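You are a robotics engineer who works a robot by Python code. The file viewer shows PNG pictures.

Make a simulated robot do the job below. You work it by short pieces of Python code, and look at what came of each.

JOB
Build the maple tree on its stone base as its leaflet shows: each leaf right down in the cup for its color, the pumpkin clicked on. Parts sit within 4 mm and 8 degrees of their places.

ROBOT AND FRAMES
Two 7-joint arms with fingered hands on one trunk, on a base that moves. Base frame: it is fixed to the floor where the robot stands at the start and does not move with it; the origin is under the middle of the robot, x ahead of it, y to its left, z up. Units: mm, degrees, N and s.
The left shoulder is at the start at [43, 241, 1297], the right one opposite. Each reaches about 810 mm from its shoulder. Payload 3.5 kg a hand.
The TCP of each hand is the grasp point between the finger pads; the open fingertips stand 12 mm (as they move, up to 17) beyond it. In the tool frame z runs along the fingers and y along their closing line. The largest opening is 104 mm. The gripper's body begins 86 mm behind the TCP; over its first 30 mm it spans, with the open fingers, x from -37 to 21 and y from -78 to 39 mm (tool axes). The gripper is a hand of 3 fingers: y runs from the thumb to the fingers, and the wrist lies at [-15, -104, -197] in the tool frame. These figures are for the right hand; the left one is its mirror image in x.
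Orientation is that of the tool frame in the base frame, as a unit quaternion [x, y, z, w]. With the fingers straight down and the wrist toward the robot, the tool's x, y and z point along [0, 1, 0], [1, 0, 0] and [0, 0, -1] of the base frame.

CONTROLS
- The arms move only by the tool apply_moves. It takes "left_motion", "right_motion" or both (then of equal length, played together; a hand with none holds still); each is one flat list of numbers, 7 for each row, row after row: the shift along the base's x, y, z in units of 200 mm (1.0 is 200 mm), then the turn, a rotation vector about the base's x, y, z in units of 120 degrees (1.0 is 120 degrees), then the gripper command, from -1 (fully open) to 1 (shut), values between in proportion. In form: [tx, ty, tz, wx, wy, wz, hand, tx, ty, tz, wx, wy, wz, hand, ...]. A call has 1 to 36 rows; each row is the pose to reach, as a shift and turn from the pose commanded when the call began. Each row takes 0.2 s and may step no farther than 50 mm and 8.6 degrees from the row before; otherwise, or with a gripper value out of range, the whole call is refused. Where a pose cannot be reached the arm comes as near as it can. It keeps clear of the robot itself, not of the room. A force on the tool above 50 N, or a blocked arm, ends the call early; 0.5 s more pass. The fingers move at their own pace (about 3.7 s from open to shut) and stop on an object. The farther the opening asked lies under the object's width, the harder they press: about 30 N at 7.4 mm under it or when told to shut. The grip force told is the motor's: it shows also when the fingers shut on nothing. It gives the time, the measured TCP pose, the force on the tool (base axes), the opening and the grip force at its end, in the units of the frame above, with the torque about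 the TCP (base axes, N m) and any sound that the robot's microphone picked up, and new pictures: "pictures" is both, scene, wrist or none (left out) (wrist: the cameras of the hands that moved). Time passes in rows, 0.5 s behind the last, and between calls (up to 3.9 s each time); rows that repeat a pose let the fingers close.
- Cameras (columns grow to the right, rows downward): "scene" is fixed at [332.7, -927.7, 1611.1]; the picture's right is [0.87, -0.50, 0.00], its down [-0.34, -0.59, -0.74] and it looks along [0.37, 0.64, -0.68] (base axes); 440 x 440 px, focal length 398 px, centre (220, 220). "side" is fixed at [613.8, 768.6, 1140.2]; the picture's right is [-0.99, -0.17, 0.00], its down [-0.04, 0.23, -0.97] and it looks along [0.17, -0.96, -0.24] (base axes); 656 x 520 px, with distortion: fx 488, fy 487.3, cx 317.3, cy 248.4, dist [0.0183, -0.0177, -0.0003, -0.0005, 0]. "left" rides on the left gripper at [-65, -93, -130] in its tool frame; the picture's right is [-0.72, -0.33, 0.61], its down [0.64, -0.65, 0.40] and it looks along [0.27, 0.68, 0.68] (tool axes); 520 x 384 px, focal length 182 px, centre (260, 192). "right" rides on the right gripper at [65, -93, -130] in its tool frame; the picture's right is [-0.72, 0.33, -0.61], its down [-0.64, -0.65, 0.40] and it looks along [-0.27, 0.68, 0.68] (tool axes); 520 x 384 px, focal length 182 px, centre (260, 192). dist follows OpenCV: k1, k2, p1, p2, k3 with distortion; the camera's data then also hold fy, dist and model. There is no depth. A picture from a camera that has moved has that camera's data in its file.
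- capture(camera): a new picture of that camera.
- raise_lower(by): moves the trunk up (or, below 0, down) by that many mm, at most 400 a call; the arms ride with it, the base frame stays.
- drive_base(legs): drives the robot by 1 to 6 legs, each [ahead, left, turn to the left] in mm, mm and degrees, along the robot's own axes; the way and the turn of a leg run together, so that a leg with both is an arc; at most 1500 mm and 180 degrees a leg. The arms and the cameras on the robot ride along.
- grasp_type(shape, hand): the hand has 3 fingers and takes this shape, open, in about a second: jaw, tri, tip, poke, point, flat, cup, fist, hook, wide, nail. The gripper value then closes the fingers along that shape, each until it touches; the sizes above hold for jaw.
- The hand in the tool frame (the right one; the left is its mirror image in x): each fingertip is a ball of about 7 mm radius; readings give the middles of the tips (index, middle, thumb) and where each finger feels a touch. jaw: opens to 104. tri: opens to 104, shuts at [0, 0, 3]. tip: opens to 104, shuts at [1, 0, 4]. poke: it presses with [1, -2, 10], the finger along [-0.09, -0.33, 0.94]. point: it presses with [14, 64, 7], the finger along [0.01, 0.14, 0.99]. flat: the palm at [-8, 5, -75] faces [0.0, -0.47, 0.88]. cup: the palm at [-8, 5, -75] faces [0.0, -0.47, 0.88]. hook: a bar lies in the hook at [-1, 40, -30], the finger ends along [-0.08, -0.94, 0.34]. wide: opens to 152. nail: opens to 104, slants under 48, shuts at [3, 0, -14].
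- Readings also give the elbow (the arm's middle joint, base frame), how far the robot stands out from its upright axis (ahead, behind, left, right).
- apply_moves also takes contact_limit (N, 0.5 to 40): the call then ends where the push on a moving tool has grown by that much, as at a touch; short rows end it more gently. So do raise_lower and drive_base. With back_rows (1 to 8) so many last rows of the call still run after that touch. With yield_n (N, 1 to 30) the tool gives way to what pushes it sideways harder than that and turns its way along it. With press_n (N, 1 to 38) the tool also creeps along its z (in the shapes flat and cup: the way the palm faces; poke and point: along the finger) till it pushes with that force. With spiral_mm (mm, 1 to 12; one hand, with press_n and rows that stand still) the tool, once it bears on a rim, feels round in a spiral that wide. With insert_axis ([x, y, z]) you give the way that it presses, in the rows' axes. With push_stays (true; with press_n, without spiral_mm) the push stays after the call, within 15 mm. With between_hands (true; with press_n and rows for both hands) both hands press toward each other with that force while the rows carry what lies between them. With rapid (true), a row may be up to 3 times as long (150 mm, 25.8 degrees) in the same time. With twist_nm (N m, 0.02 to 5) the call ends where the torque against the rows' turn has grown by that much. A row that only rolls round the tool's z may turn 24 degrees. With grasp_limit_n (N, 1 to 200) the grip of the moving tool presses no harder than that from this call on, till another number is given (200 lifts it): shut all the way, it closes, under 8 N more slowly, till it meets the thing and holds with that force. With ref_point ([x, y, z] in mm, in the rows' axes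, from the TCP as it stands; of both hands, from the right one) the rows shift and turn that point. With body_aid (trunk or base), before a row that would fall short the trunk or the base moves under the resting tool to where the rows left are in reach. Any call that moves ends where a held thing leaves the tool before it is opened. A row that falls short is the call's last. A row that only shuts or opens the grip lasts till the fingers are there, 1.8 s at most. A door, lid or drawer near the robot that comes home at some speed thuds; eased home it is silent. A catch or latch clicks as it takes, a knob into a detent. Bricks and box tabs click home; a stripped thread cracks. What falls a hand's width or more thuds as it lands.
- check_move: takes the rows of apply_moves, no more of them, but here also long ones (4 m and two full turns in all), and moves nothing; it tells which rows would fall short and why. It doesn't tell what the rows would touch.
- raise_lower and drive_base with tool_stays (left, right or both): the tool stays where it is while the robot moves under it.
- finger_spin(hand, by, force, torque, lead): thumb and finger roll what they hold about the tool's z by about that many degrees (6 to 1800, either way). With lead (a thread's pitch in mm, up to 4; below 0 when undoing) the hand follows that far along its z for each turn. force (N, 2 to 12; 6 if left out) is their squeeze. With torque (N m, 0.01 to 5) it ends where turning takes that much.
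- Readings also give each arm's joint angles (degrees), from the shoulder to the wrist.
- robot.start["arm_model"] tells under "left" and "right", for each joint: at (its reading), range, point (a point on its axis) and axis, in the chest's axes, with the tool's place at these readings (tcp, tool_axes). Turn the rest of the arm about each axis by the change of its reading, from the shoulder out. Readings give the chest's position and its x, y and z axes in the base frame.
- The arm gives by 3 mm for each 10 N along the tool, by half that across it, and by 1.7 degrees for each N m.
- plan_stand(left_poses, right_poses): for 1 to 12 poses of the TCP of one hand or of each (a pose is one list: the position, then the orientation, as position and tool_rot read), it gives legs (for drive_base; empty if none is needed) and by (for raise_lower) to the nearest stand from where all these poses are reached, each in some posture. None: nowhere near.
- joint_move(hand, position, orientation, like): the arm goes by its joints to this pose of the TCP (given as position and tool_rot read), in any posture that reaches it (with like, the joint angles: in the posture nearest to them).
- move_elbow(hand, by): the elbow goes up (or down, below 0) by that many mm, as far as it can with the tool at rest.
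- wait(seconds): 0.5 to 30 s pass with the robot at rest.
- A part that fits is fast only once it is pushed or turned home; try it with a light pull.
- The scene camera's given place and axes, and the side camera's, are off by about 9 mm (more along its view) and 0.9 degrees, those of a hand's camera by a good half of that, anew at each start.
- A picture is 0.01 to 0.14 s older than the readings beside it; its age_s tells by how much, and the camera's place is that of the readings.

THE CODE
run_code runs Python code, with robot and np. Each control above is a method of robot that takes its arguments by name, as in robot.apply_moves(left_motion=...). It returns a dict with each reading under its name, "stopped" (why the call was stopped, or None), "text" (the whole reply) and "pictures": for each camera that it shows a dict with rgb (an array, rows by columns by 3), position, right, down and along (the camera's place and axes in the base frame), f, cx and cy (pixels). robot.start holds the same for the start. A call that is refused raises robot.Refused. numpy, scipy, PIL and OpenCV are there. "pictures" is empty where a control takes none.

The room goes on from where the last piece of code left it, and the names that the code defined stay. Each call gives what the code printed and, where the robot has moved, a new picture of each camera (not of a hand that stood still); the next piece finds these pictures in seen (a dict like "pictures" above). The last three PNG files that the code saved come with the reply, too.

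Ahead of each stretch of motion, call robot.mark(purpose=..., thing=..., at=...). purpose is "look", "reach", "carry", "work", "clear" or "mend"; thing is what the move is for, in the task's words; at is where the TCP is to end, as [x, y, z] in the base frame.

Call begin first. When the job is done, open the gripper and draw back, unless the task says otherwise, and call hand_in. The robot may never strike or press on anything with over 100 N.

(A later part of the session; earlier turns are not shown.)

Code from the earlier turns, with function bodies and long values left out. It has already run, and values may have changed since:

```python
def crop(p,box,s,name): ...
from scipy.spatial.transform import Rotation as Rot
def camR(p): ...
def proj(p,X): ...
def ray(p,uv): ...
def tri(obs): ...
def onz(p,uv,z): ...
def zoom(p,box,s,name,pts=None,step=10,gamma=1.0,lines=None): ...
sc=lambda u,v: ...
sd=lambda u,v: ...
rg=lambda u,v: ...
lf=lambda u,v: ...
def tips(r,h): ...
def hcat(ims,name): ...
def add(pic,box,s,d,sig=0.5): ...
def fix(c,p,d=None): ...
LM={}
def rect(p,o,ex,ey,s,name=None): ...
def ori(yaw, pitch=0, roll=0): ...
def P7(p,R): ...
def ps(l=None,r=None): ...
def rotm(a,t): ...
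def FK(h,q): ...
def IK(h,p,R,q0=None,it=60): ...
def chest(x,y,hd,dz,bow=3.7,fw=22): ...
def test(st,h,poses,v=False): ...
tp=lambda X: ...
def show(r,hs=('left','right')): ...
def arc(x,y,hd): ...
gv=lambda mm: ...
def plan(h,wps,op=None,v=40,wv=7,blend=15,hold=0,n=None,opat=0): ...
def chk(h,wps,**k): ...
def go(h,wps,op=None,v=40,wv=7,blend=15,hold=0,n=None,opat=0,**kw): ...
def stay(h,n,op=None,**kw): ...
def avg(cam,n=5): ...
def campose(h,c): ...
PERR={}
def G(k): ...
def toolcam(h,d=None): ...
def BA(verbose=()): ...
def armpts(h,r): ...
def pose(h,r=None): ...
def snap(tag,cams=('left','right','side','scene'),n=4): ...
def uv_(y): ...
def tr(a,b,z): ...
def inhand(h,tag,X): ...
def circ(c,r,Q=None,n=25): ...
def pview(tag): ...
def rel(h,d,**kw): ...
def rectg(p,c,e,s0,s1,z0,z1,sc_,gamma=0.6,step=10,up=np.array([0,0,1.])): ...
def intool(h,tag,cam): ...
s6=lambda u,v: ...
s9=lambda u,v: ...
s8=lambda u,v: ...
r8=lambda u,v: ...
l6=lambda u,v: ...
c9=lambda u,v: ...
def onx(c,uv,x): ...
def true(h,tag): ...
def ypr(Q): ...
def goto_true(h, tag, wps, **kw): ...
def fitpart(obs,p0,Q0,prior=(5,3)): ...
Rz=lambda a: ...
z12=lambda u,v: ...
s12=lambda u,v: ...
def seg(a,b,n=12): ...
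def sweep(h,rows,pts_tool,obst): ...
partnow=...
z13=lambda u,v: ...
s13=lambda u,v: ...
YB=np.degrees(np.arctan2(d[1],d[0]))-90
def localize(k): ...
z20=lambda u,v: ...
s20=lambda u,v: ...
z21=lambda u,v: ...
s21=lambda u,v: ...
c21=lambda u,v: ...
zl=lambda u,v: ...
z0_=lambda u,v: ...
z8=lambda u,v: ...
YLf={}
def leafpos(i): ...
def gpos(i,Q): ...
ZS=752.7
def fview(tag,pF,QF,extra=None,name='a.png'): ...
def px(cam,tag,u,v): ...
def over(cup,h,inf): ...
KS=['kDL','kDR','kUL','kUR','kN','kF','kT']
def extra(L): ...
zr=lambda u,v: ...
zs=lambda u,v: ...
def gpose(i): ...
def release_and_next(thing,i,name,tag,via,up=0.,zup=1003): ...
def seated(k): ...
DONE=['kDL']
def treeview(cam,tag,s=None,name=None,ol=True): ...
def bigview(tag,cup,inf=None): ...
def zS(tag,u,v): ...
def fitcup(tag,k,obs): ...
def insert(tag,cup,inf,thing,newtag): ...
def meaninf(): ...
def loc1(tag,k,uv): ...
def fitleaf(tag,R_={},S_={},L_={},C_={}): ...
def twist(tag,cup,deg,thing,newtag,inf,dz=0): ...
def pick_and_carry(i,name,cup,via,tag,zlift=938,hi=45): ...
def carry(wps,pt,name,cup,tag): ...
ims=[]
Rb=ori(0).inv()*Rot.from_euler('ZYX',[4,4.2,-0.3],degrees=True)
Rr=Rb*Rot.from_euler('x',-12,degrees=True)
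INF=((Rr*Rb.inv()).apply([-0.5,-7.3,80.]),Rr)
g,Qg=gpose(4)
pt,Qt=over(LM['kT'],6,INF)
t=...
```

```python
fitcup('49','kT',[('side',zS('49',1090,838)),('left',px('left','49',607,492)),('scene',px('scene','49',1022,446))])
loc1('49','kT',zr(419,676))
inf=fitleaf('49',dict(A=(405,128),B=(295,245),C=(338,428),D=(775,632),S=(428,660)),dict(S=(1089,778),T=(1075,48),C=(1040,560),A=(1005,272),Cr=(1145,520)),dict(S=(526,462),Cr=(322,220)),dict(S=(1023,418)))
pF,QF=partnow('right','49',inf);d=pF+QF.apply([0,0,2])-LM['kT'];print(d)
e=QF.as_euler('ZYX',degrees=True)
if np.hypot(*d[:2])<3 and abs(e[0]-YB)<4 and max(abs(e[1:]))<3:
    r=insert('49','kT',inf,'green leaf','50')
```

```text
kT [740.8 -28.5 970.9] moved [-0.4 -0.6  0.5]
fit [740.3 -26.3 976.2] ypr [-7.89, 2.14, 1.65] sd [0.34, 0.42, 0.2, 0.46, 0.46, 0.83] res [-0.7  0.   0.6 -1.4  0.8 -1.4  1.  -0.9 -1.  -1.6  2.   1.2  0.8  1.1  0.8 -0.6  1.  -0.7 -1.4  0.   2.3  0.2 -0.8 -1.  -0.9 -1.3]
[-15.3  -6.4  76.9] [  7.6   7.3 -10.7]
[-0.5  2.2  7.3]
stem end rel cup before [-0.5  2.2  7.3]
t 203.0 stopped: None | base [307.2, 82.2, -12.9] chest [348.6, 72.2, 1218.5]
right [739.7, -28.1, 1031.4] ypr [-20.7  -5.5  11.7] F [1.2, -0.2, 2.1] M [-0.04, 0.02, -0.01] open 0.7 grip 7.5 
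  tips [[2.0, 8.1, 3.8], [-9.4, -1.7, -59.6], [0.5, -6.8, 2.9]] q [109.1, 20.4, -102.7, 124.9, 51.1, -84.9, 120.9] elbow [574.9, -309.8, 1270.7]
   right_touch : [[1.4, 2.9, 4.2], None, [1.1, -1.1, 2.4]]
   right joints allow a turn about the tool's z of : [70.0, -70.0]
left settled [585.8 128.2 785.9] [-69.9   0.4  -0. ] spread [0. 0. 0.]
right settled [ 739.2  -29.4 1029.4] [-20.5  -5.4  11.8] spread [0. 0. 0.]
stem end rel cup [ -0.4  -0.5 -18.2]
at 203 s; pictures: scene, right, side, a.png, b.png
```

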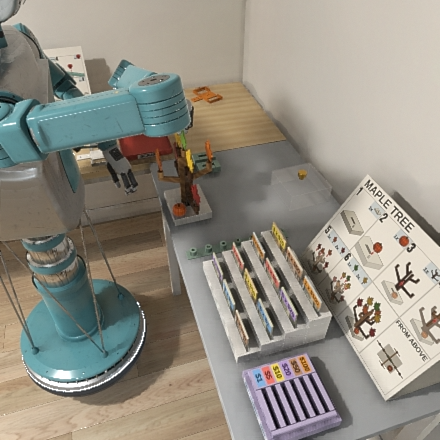

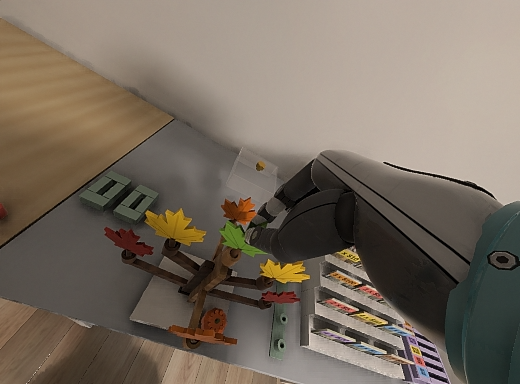

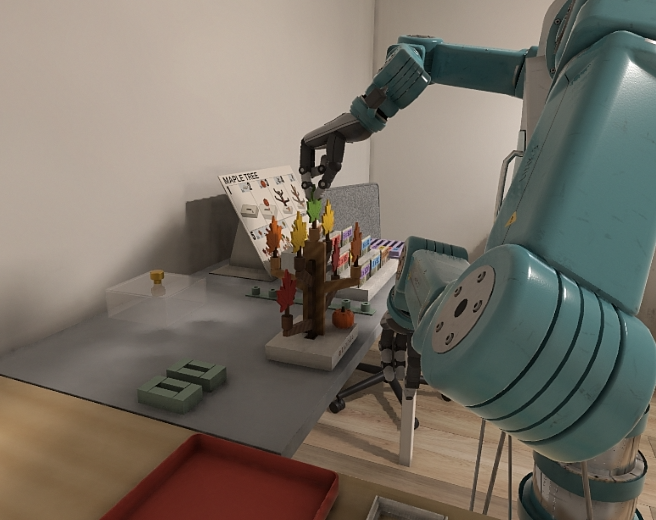

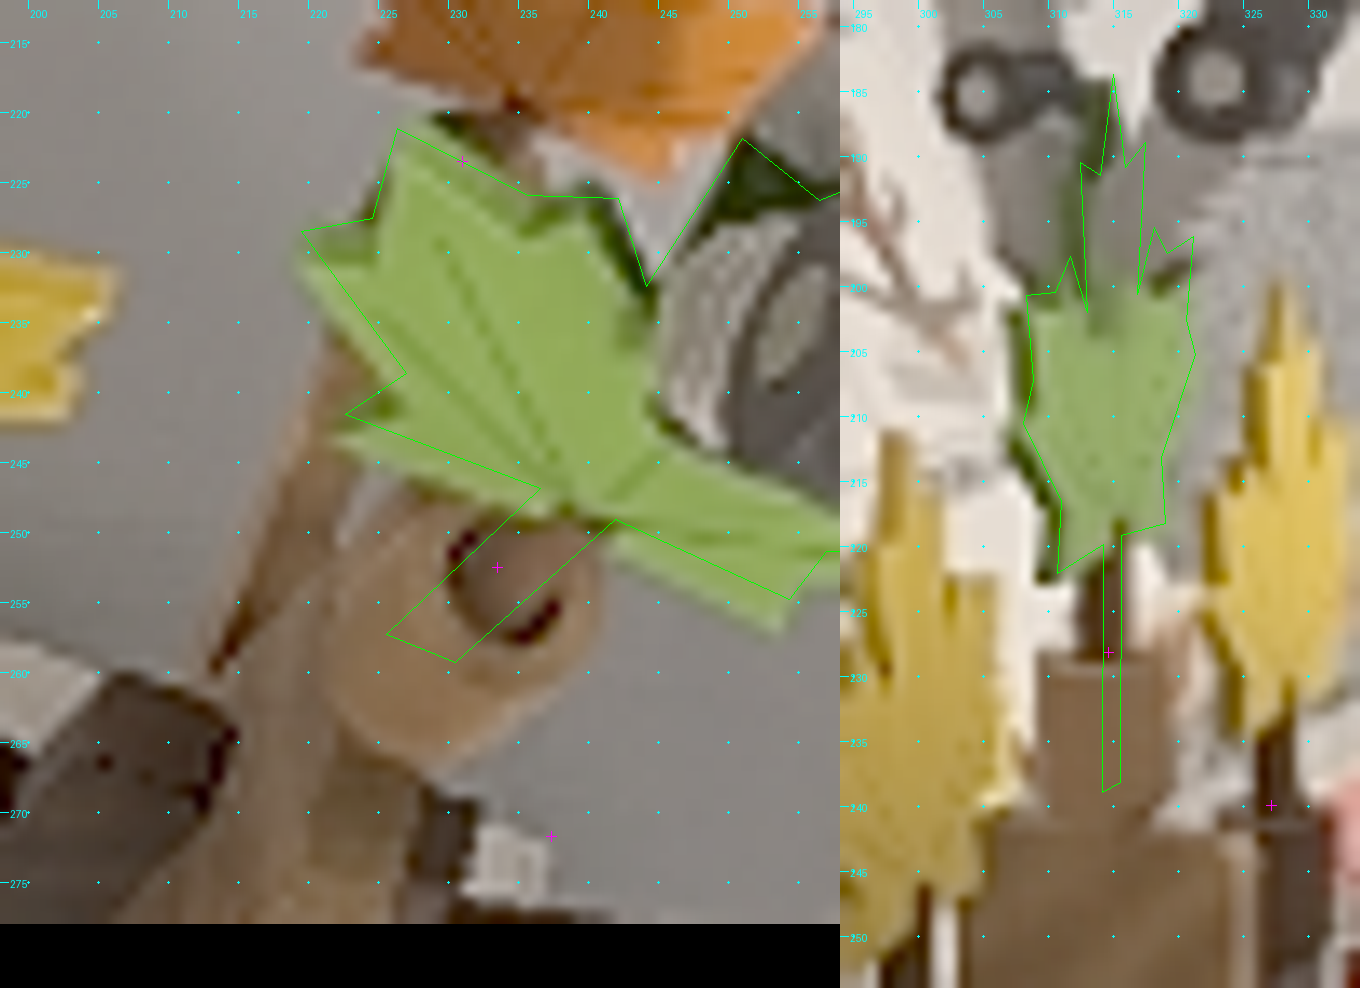

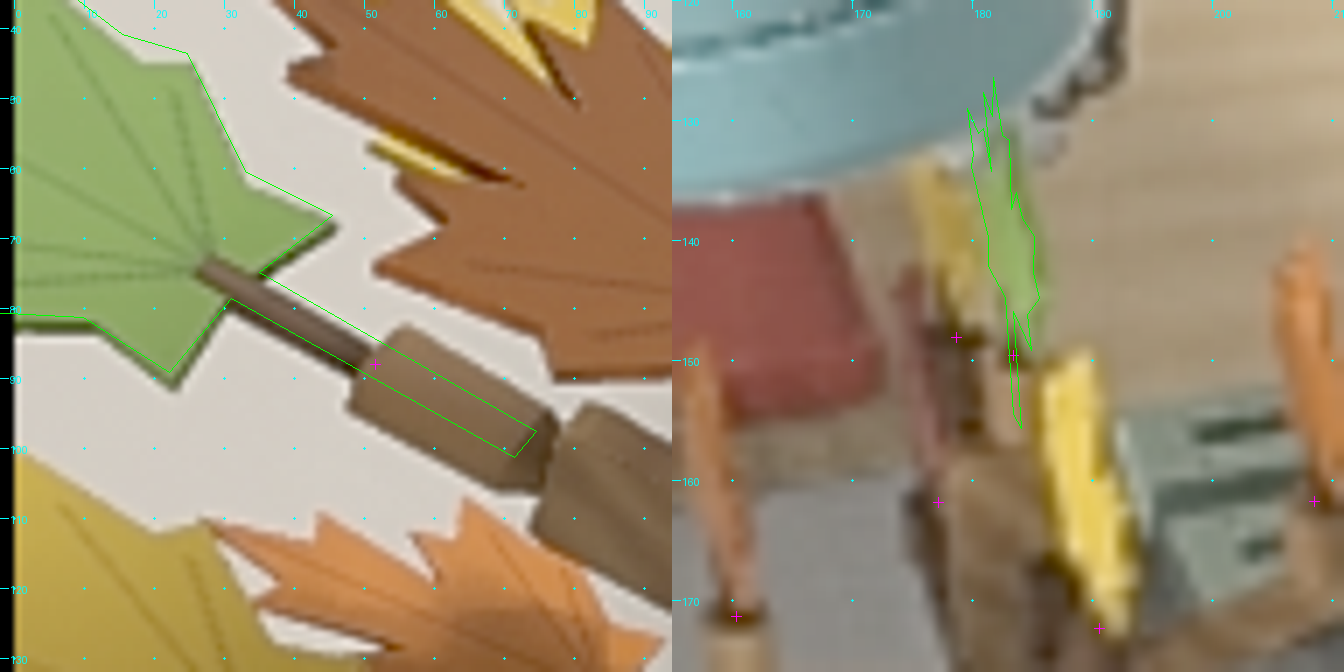

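```python
loc1('50','kT',zr(505,580))
inf2=fitleaf('50',dict(A=(405,128),B=(295,245),C=(335,426),D=(777,634)),dict(T=(1103,78),C=(1047,584),A=(1015,308),Cr=(1162,535)),dict(Cr=(335,229),C=(175,391),M=(368,368)))
DONE.append('kT')
zoom(G('right50'),(95,185,320,360),6,'a.png',gamma=0.6,lines=[seated(k) for k in DONE],pts=np.array([LM[k] for k in KS]))
zoom(G('right50'),(95,185,320,360),6,'b.png',gamma=0.6)
```

```text
fit [740.4 -27.9 949.8] ypr [-11.99, 1.06, 0.35] sd [0.7, 0.58, 0.2, 0.58, 0.76, 0.85] res [-1.3 -0.  -0.1 -1.3  0.2 -0.7 -0.2 -0.4 -0.   0.6  0.8 -0.5  0.2 -0.8 -0.  -0.6  0.2 -0.4 -0.7 -1.3  2.4  0.6]
[-15.2  -7.3  77.8] [  7.1   8.  -10.6]
at 203 s; pictures: a.png, b.png
```

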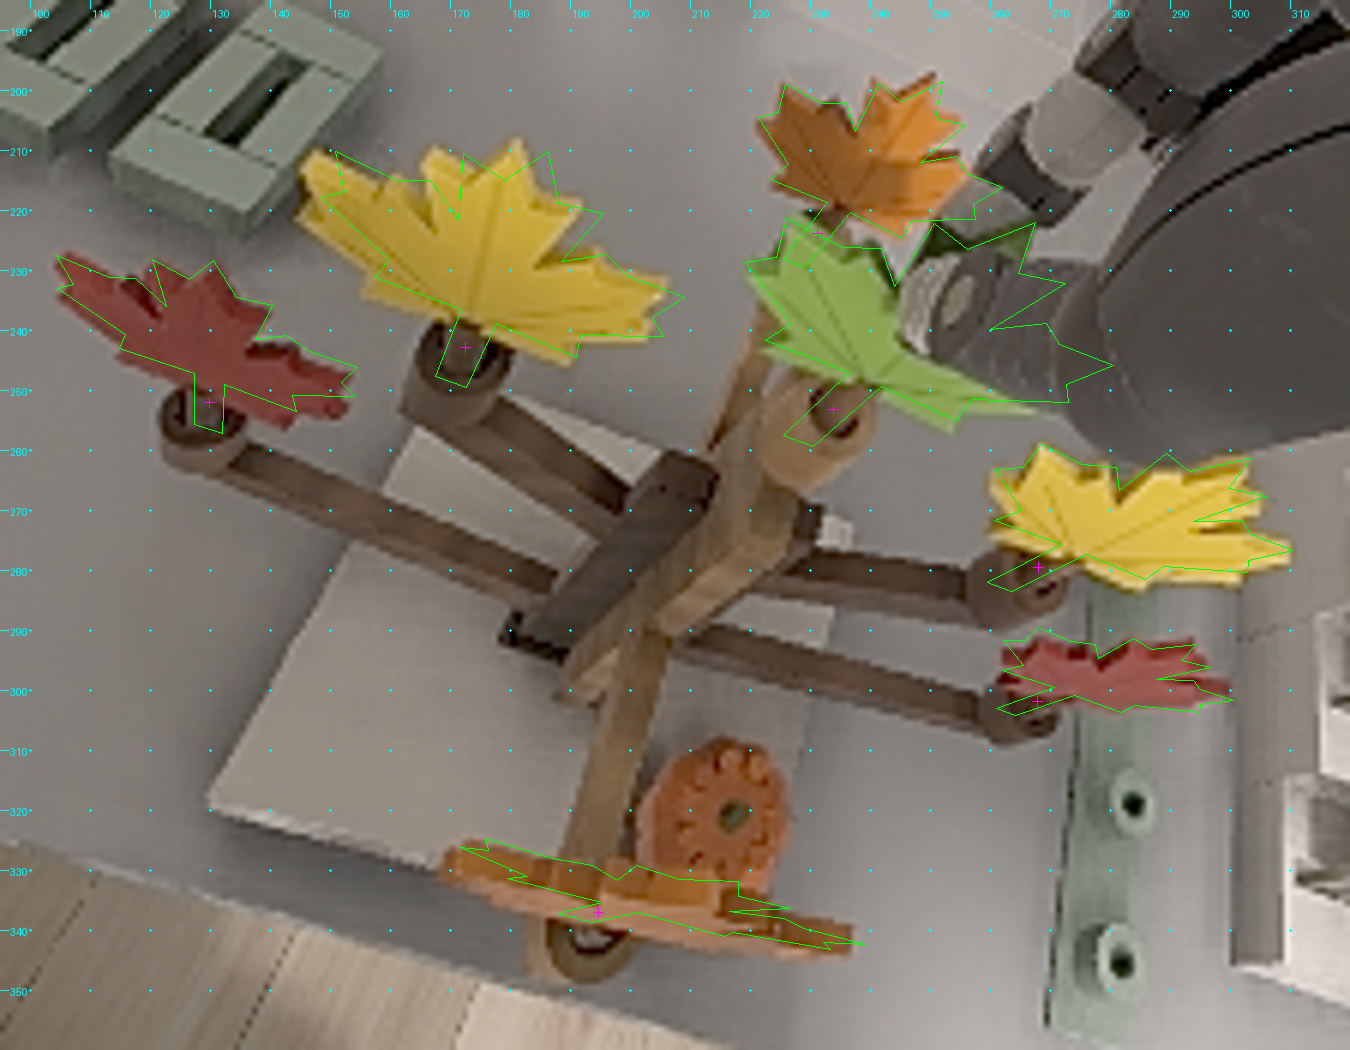

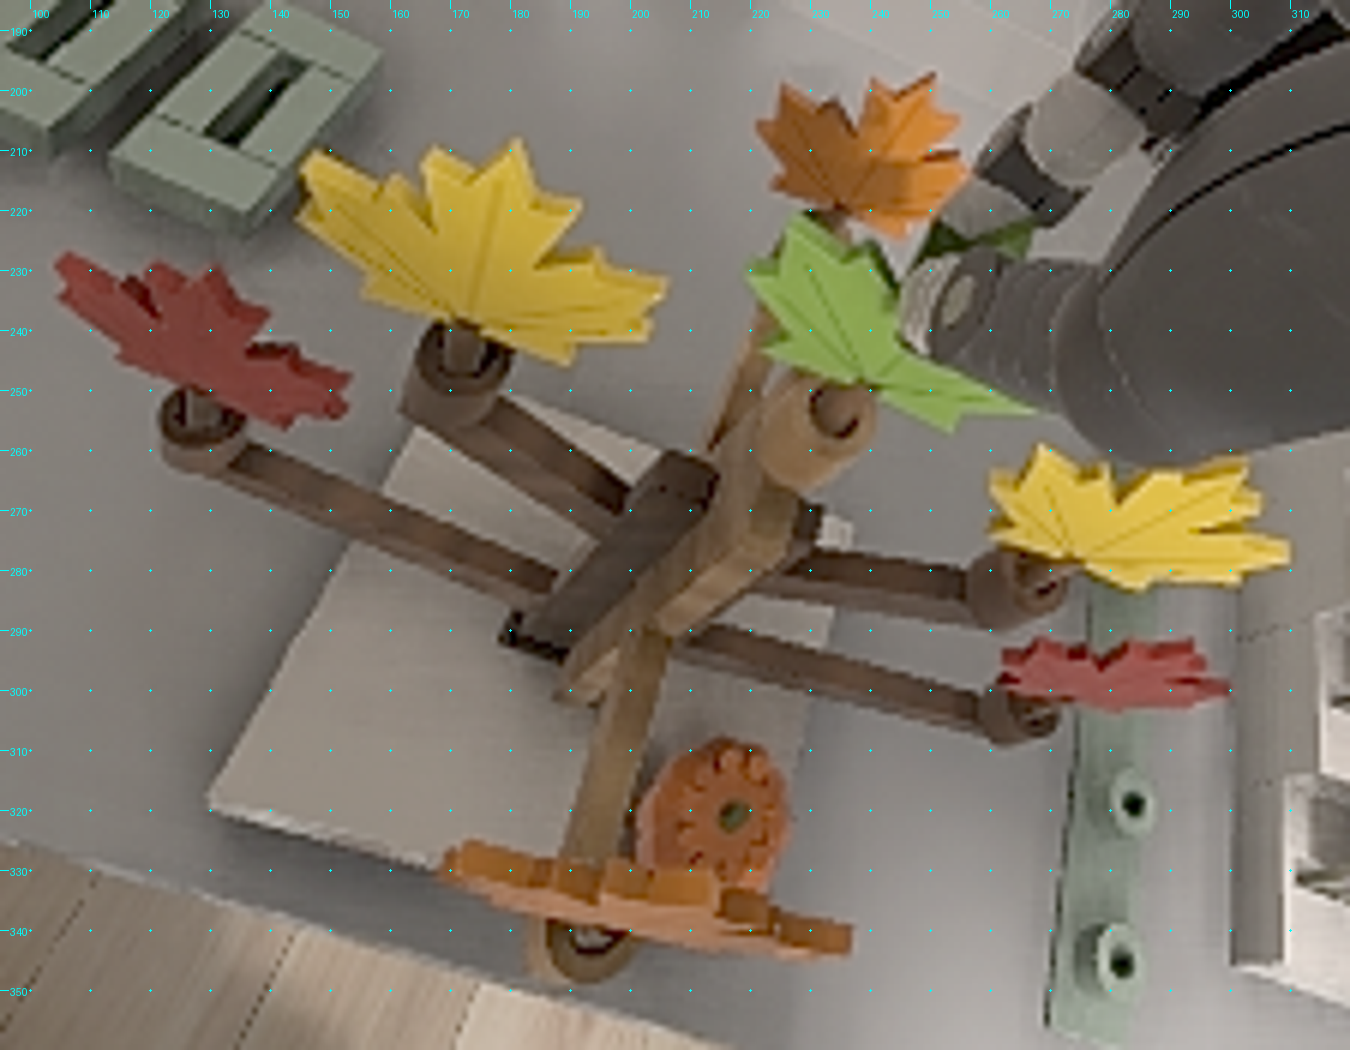

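```python
p,Q=pose('right')
end=np.array([705.,-215.,1090.])
wps=[(np.array([p[0],p[1],1082.]),Q),(end,ori(-20,0,10))]
t=chk('right',wps,blend=12,v=36);print(t[:200])
if t.startswith('every'):
    robot.mark(purpose='clear',thing='green leaf',at=end.tolist())
    r=stay('right',1,op=20)
    r=go('right',wps,blend=12,v=36)
    snap('51');PERR['left51']=PERR['left24']
    hcat([treeview('side','51'),treeview('side','51',ol=False)],'a.png')
    treeview('left','51',5,'b.png')
```

```text
every row is in reach
right fingertips at the last pose, as now bent (base frame): [[714.0, -215.0, 1087.0], [697.0, -232.0, 1147.0], [700.0, -211.0, 1088.0]]
t 204.7 stopped: None | base [307.2, 82.2, -12.9] chest [348.6, 72.3, 1218.5]
right [739.6, -28.1, 1031.2] ypr [-20.5  -5.4  11.6] F [0.6, 0.3, 0.4] M [-0.02, -0.01, 0.01] open 21.9 grip 0.1 
  tips [[-0.3, 17.1, 3.4], [-8.9, -2.6, -49.2], [-0.2, -17.0, 2.6]] q [109.1, 20.5, -102.7, 124.9, 51.1, -84.9, 120.9] elbow [574.9, -309.8, 1270.7]
   left_mean force : [0.0, 0.25, -0.17]
   right_mean force : [-0.22, -0.04, 0.31]
   right joints allow a turn about the tool's z of : [70.0, -70.0]
t 206.9 stopped: None | base [307.2, 82.2, -12.9] chest [348.7, 72.1, 1217.9]
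right [703.8, -214.7, 1089.2] ypr [-19.9  -0.3  10. ] F [-0.1, -0.4, -0.7] M [0.03, 0.0, -0.02] open 22.0 grip 0.0 
  tips [[-0.3, 17.1, 3.4], [-8.5, -3.9, -47.2], [-0.2, -17.0, 2.6]] q [118.3, 60.6, -99.2, 132.2, 68.4, -74.7, 85.9] elbow [416.2, -443.2, 1273.5]
   right joints allow a turn about the tool's z of : [130.0, -230.0]
left settled [585.9 128.2 786.1] [-69.9   0.4  -0.1] spread [0. 0. 0.]
right settled [ 705.1 -215.1 1089.2] [-19.8  -0.3  10. ] spread [0. 0. 0.]
at 207 s; pictures: scene, right, side, a.png, b.png
```

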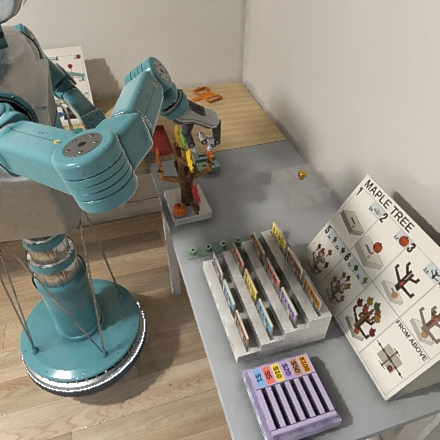

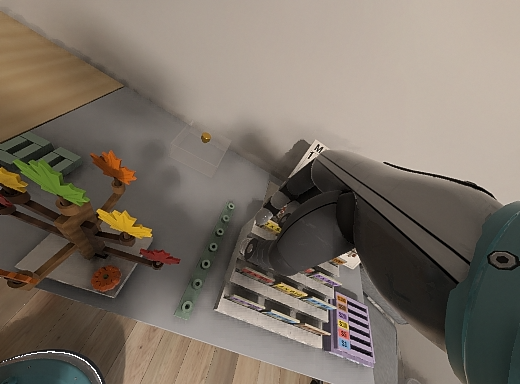

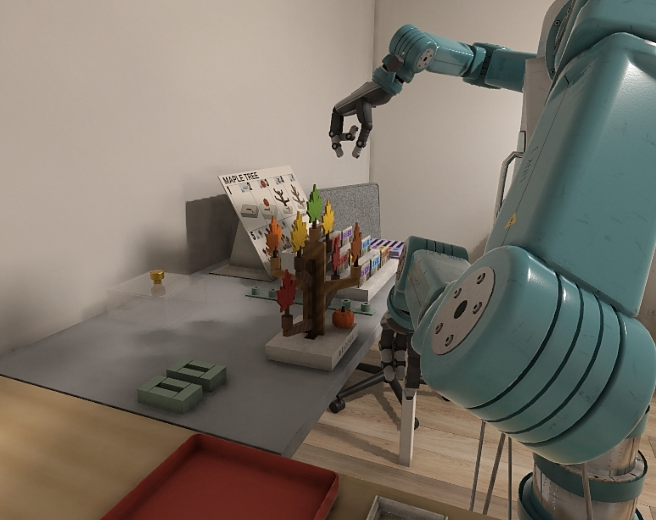

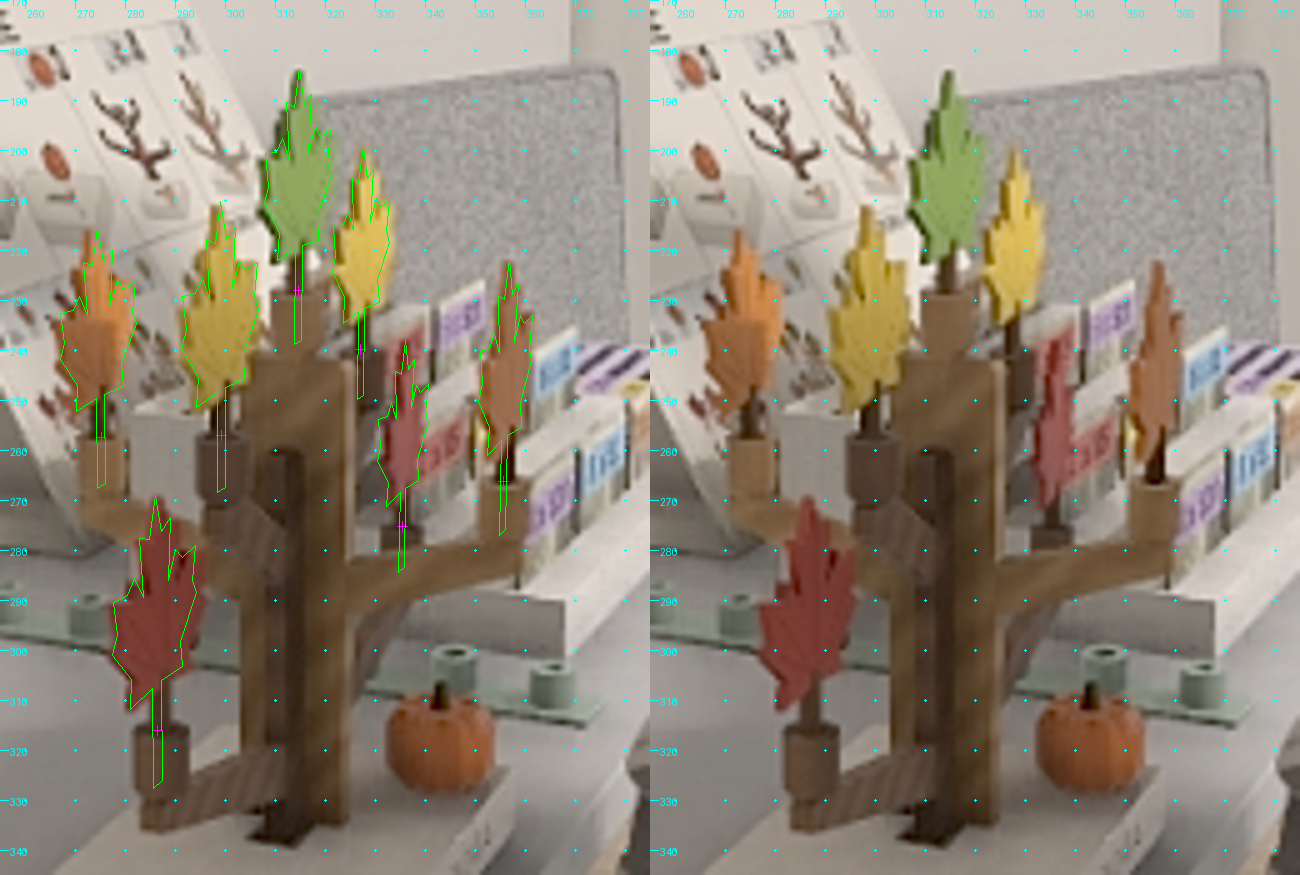

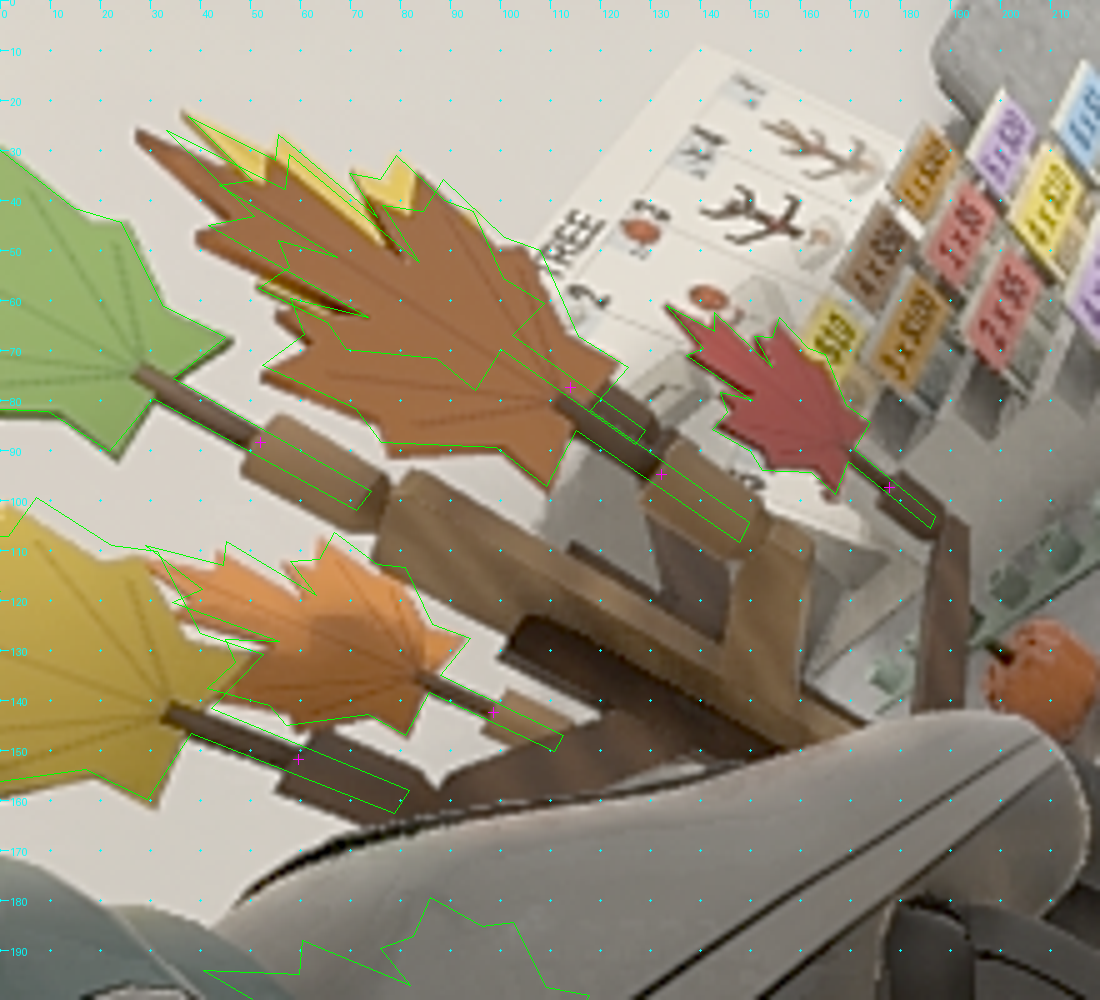

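```python
hcat([zoom(G('scene51'),(300,235,420,385),6,None),zoom(G('right51'),(0,135,190,310),4,None,gamma=0.7)],'a.png')
```

```text
at 207 s; pictures: a.png
```

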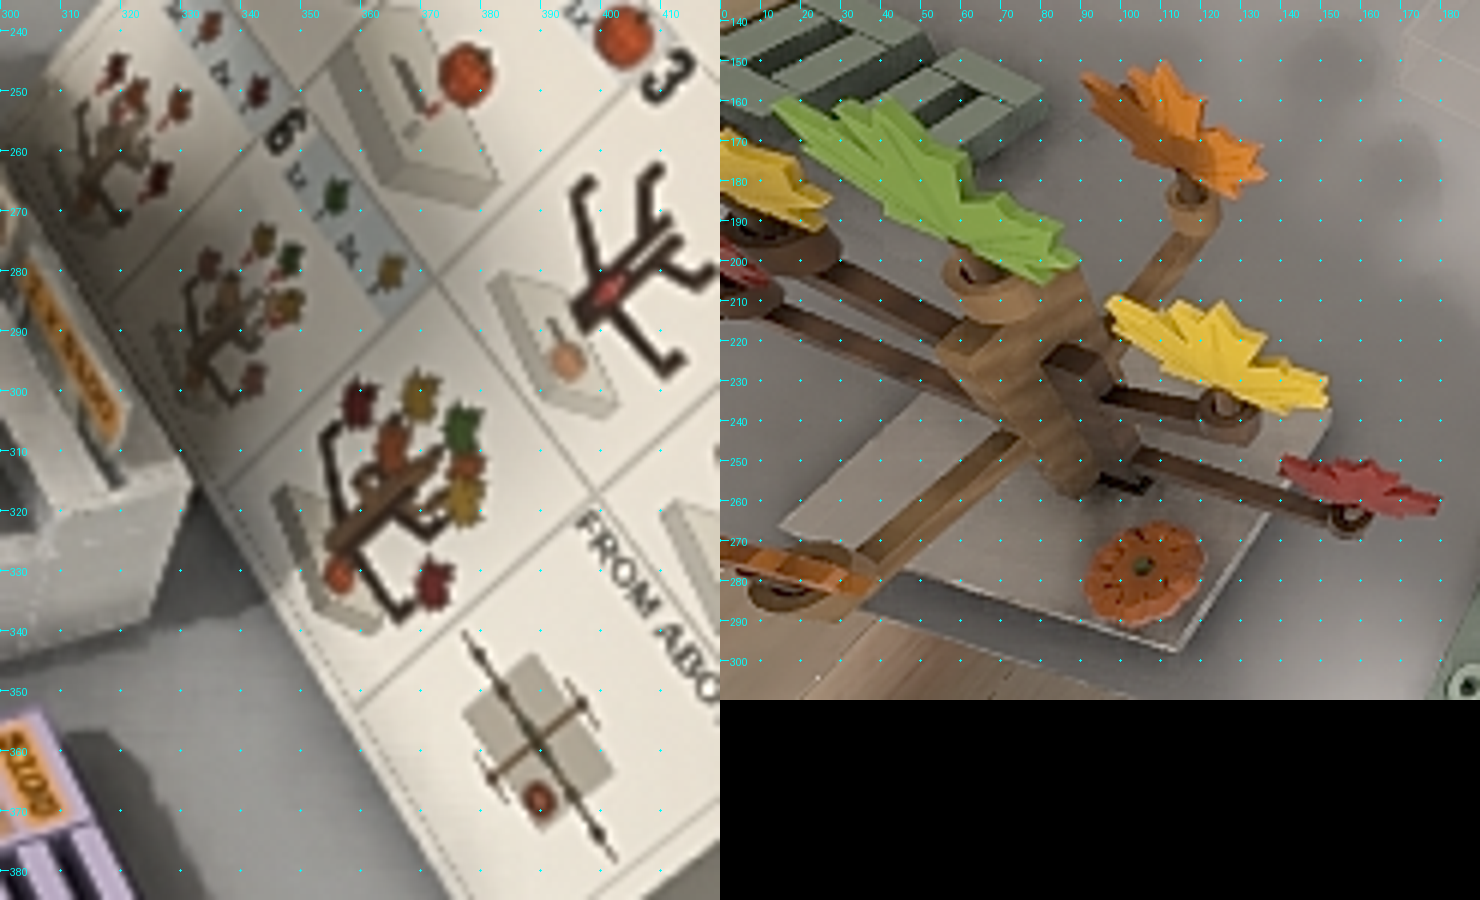

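Request:
hand_in()

```text
Handed in.
```

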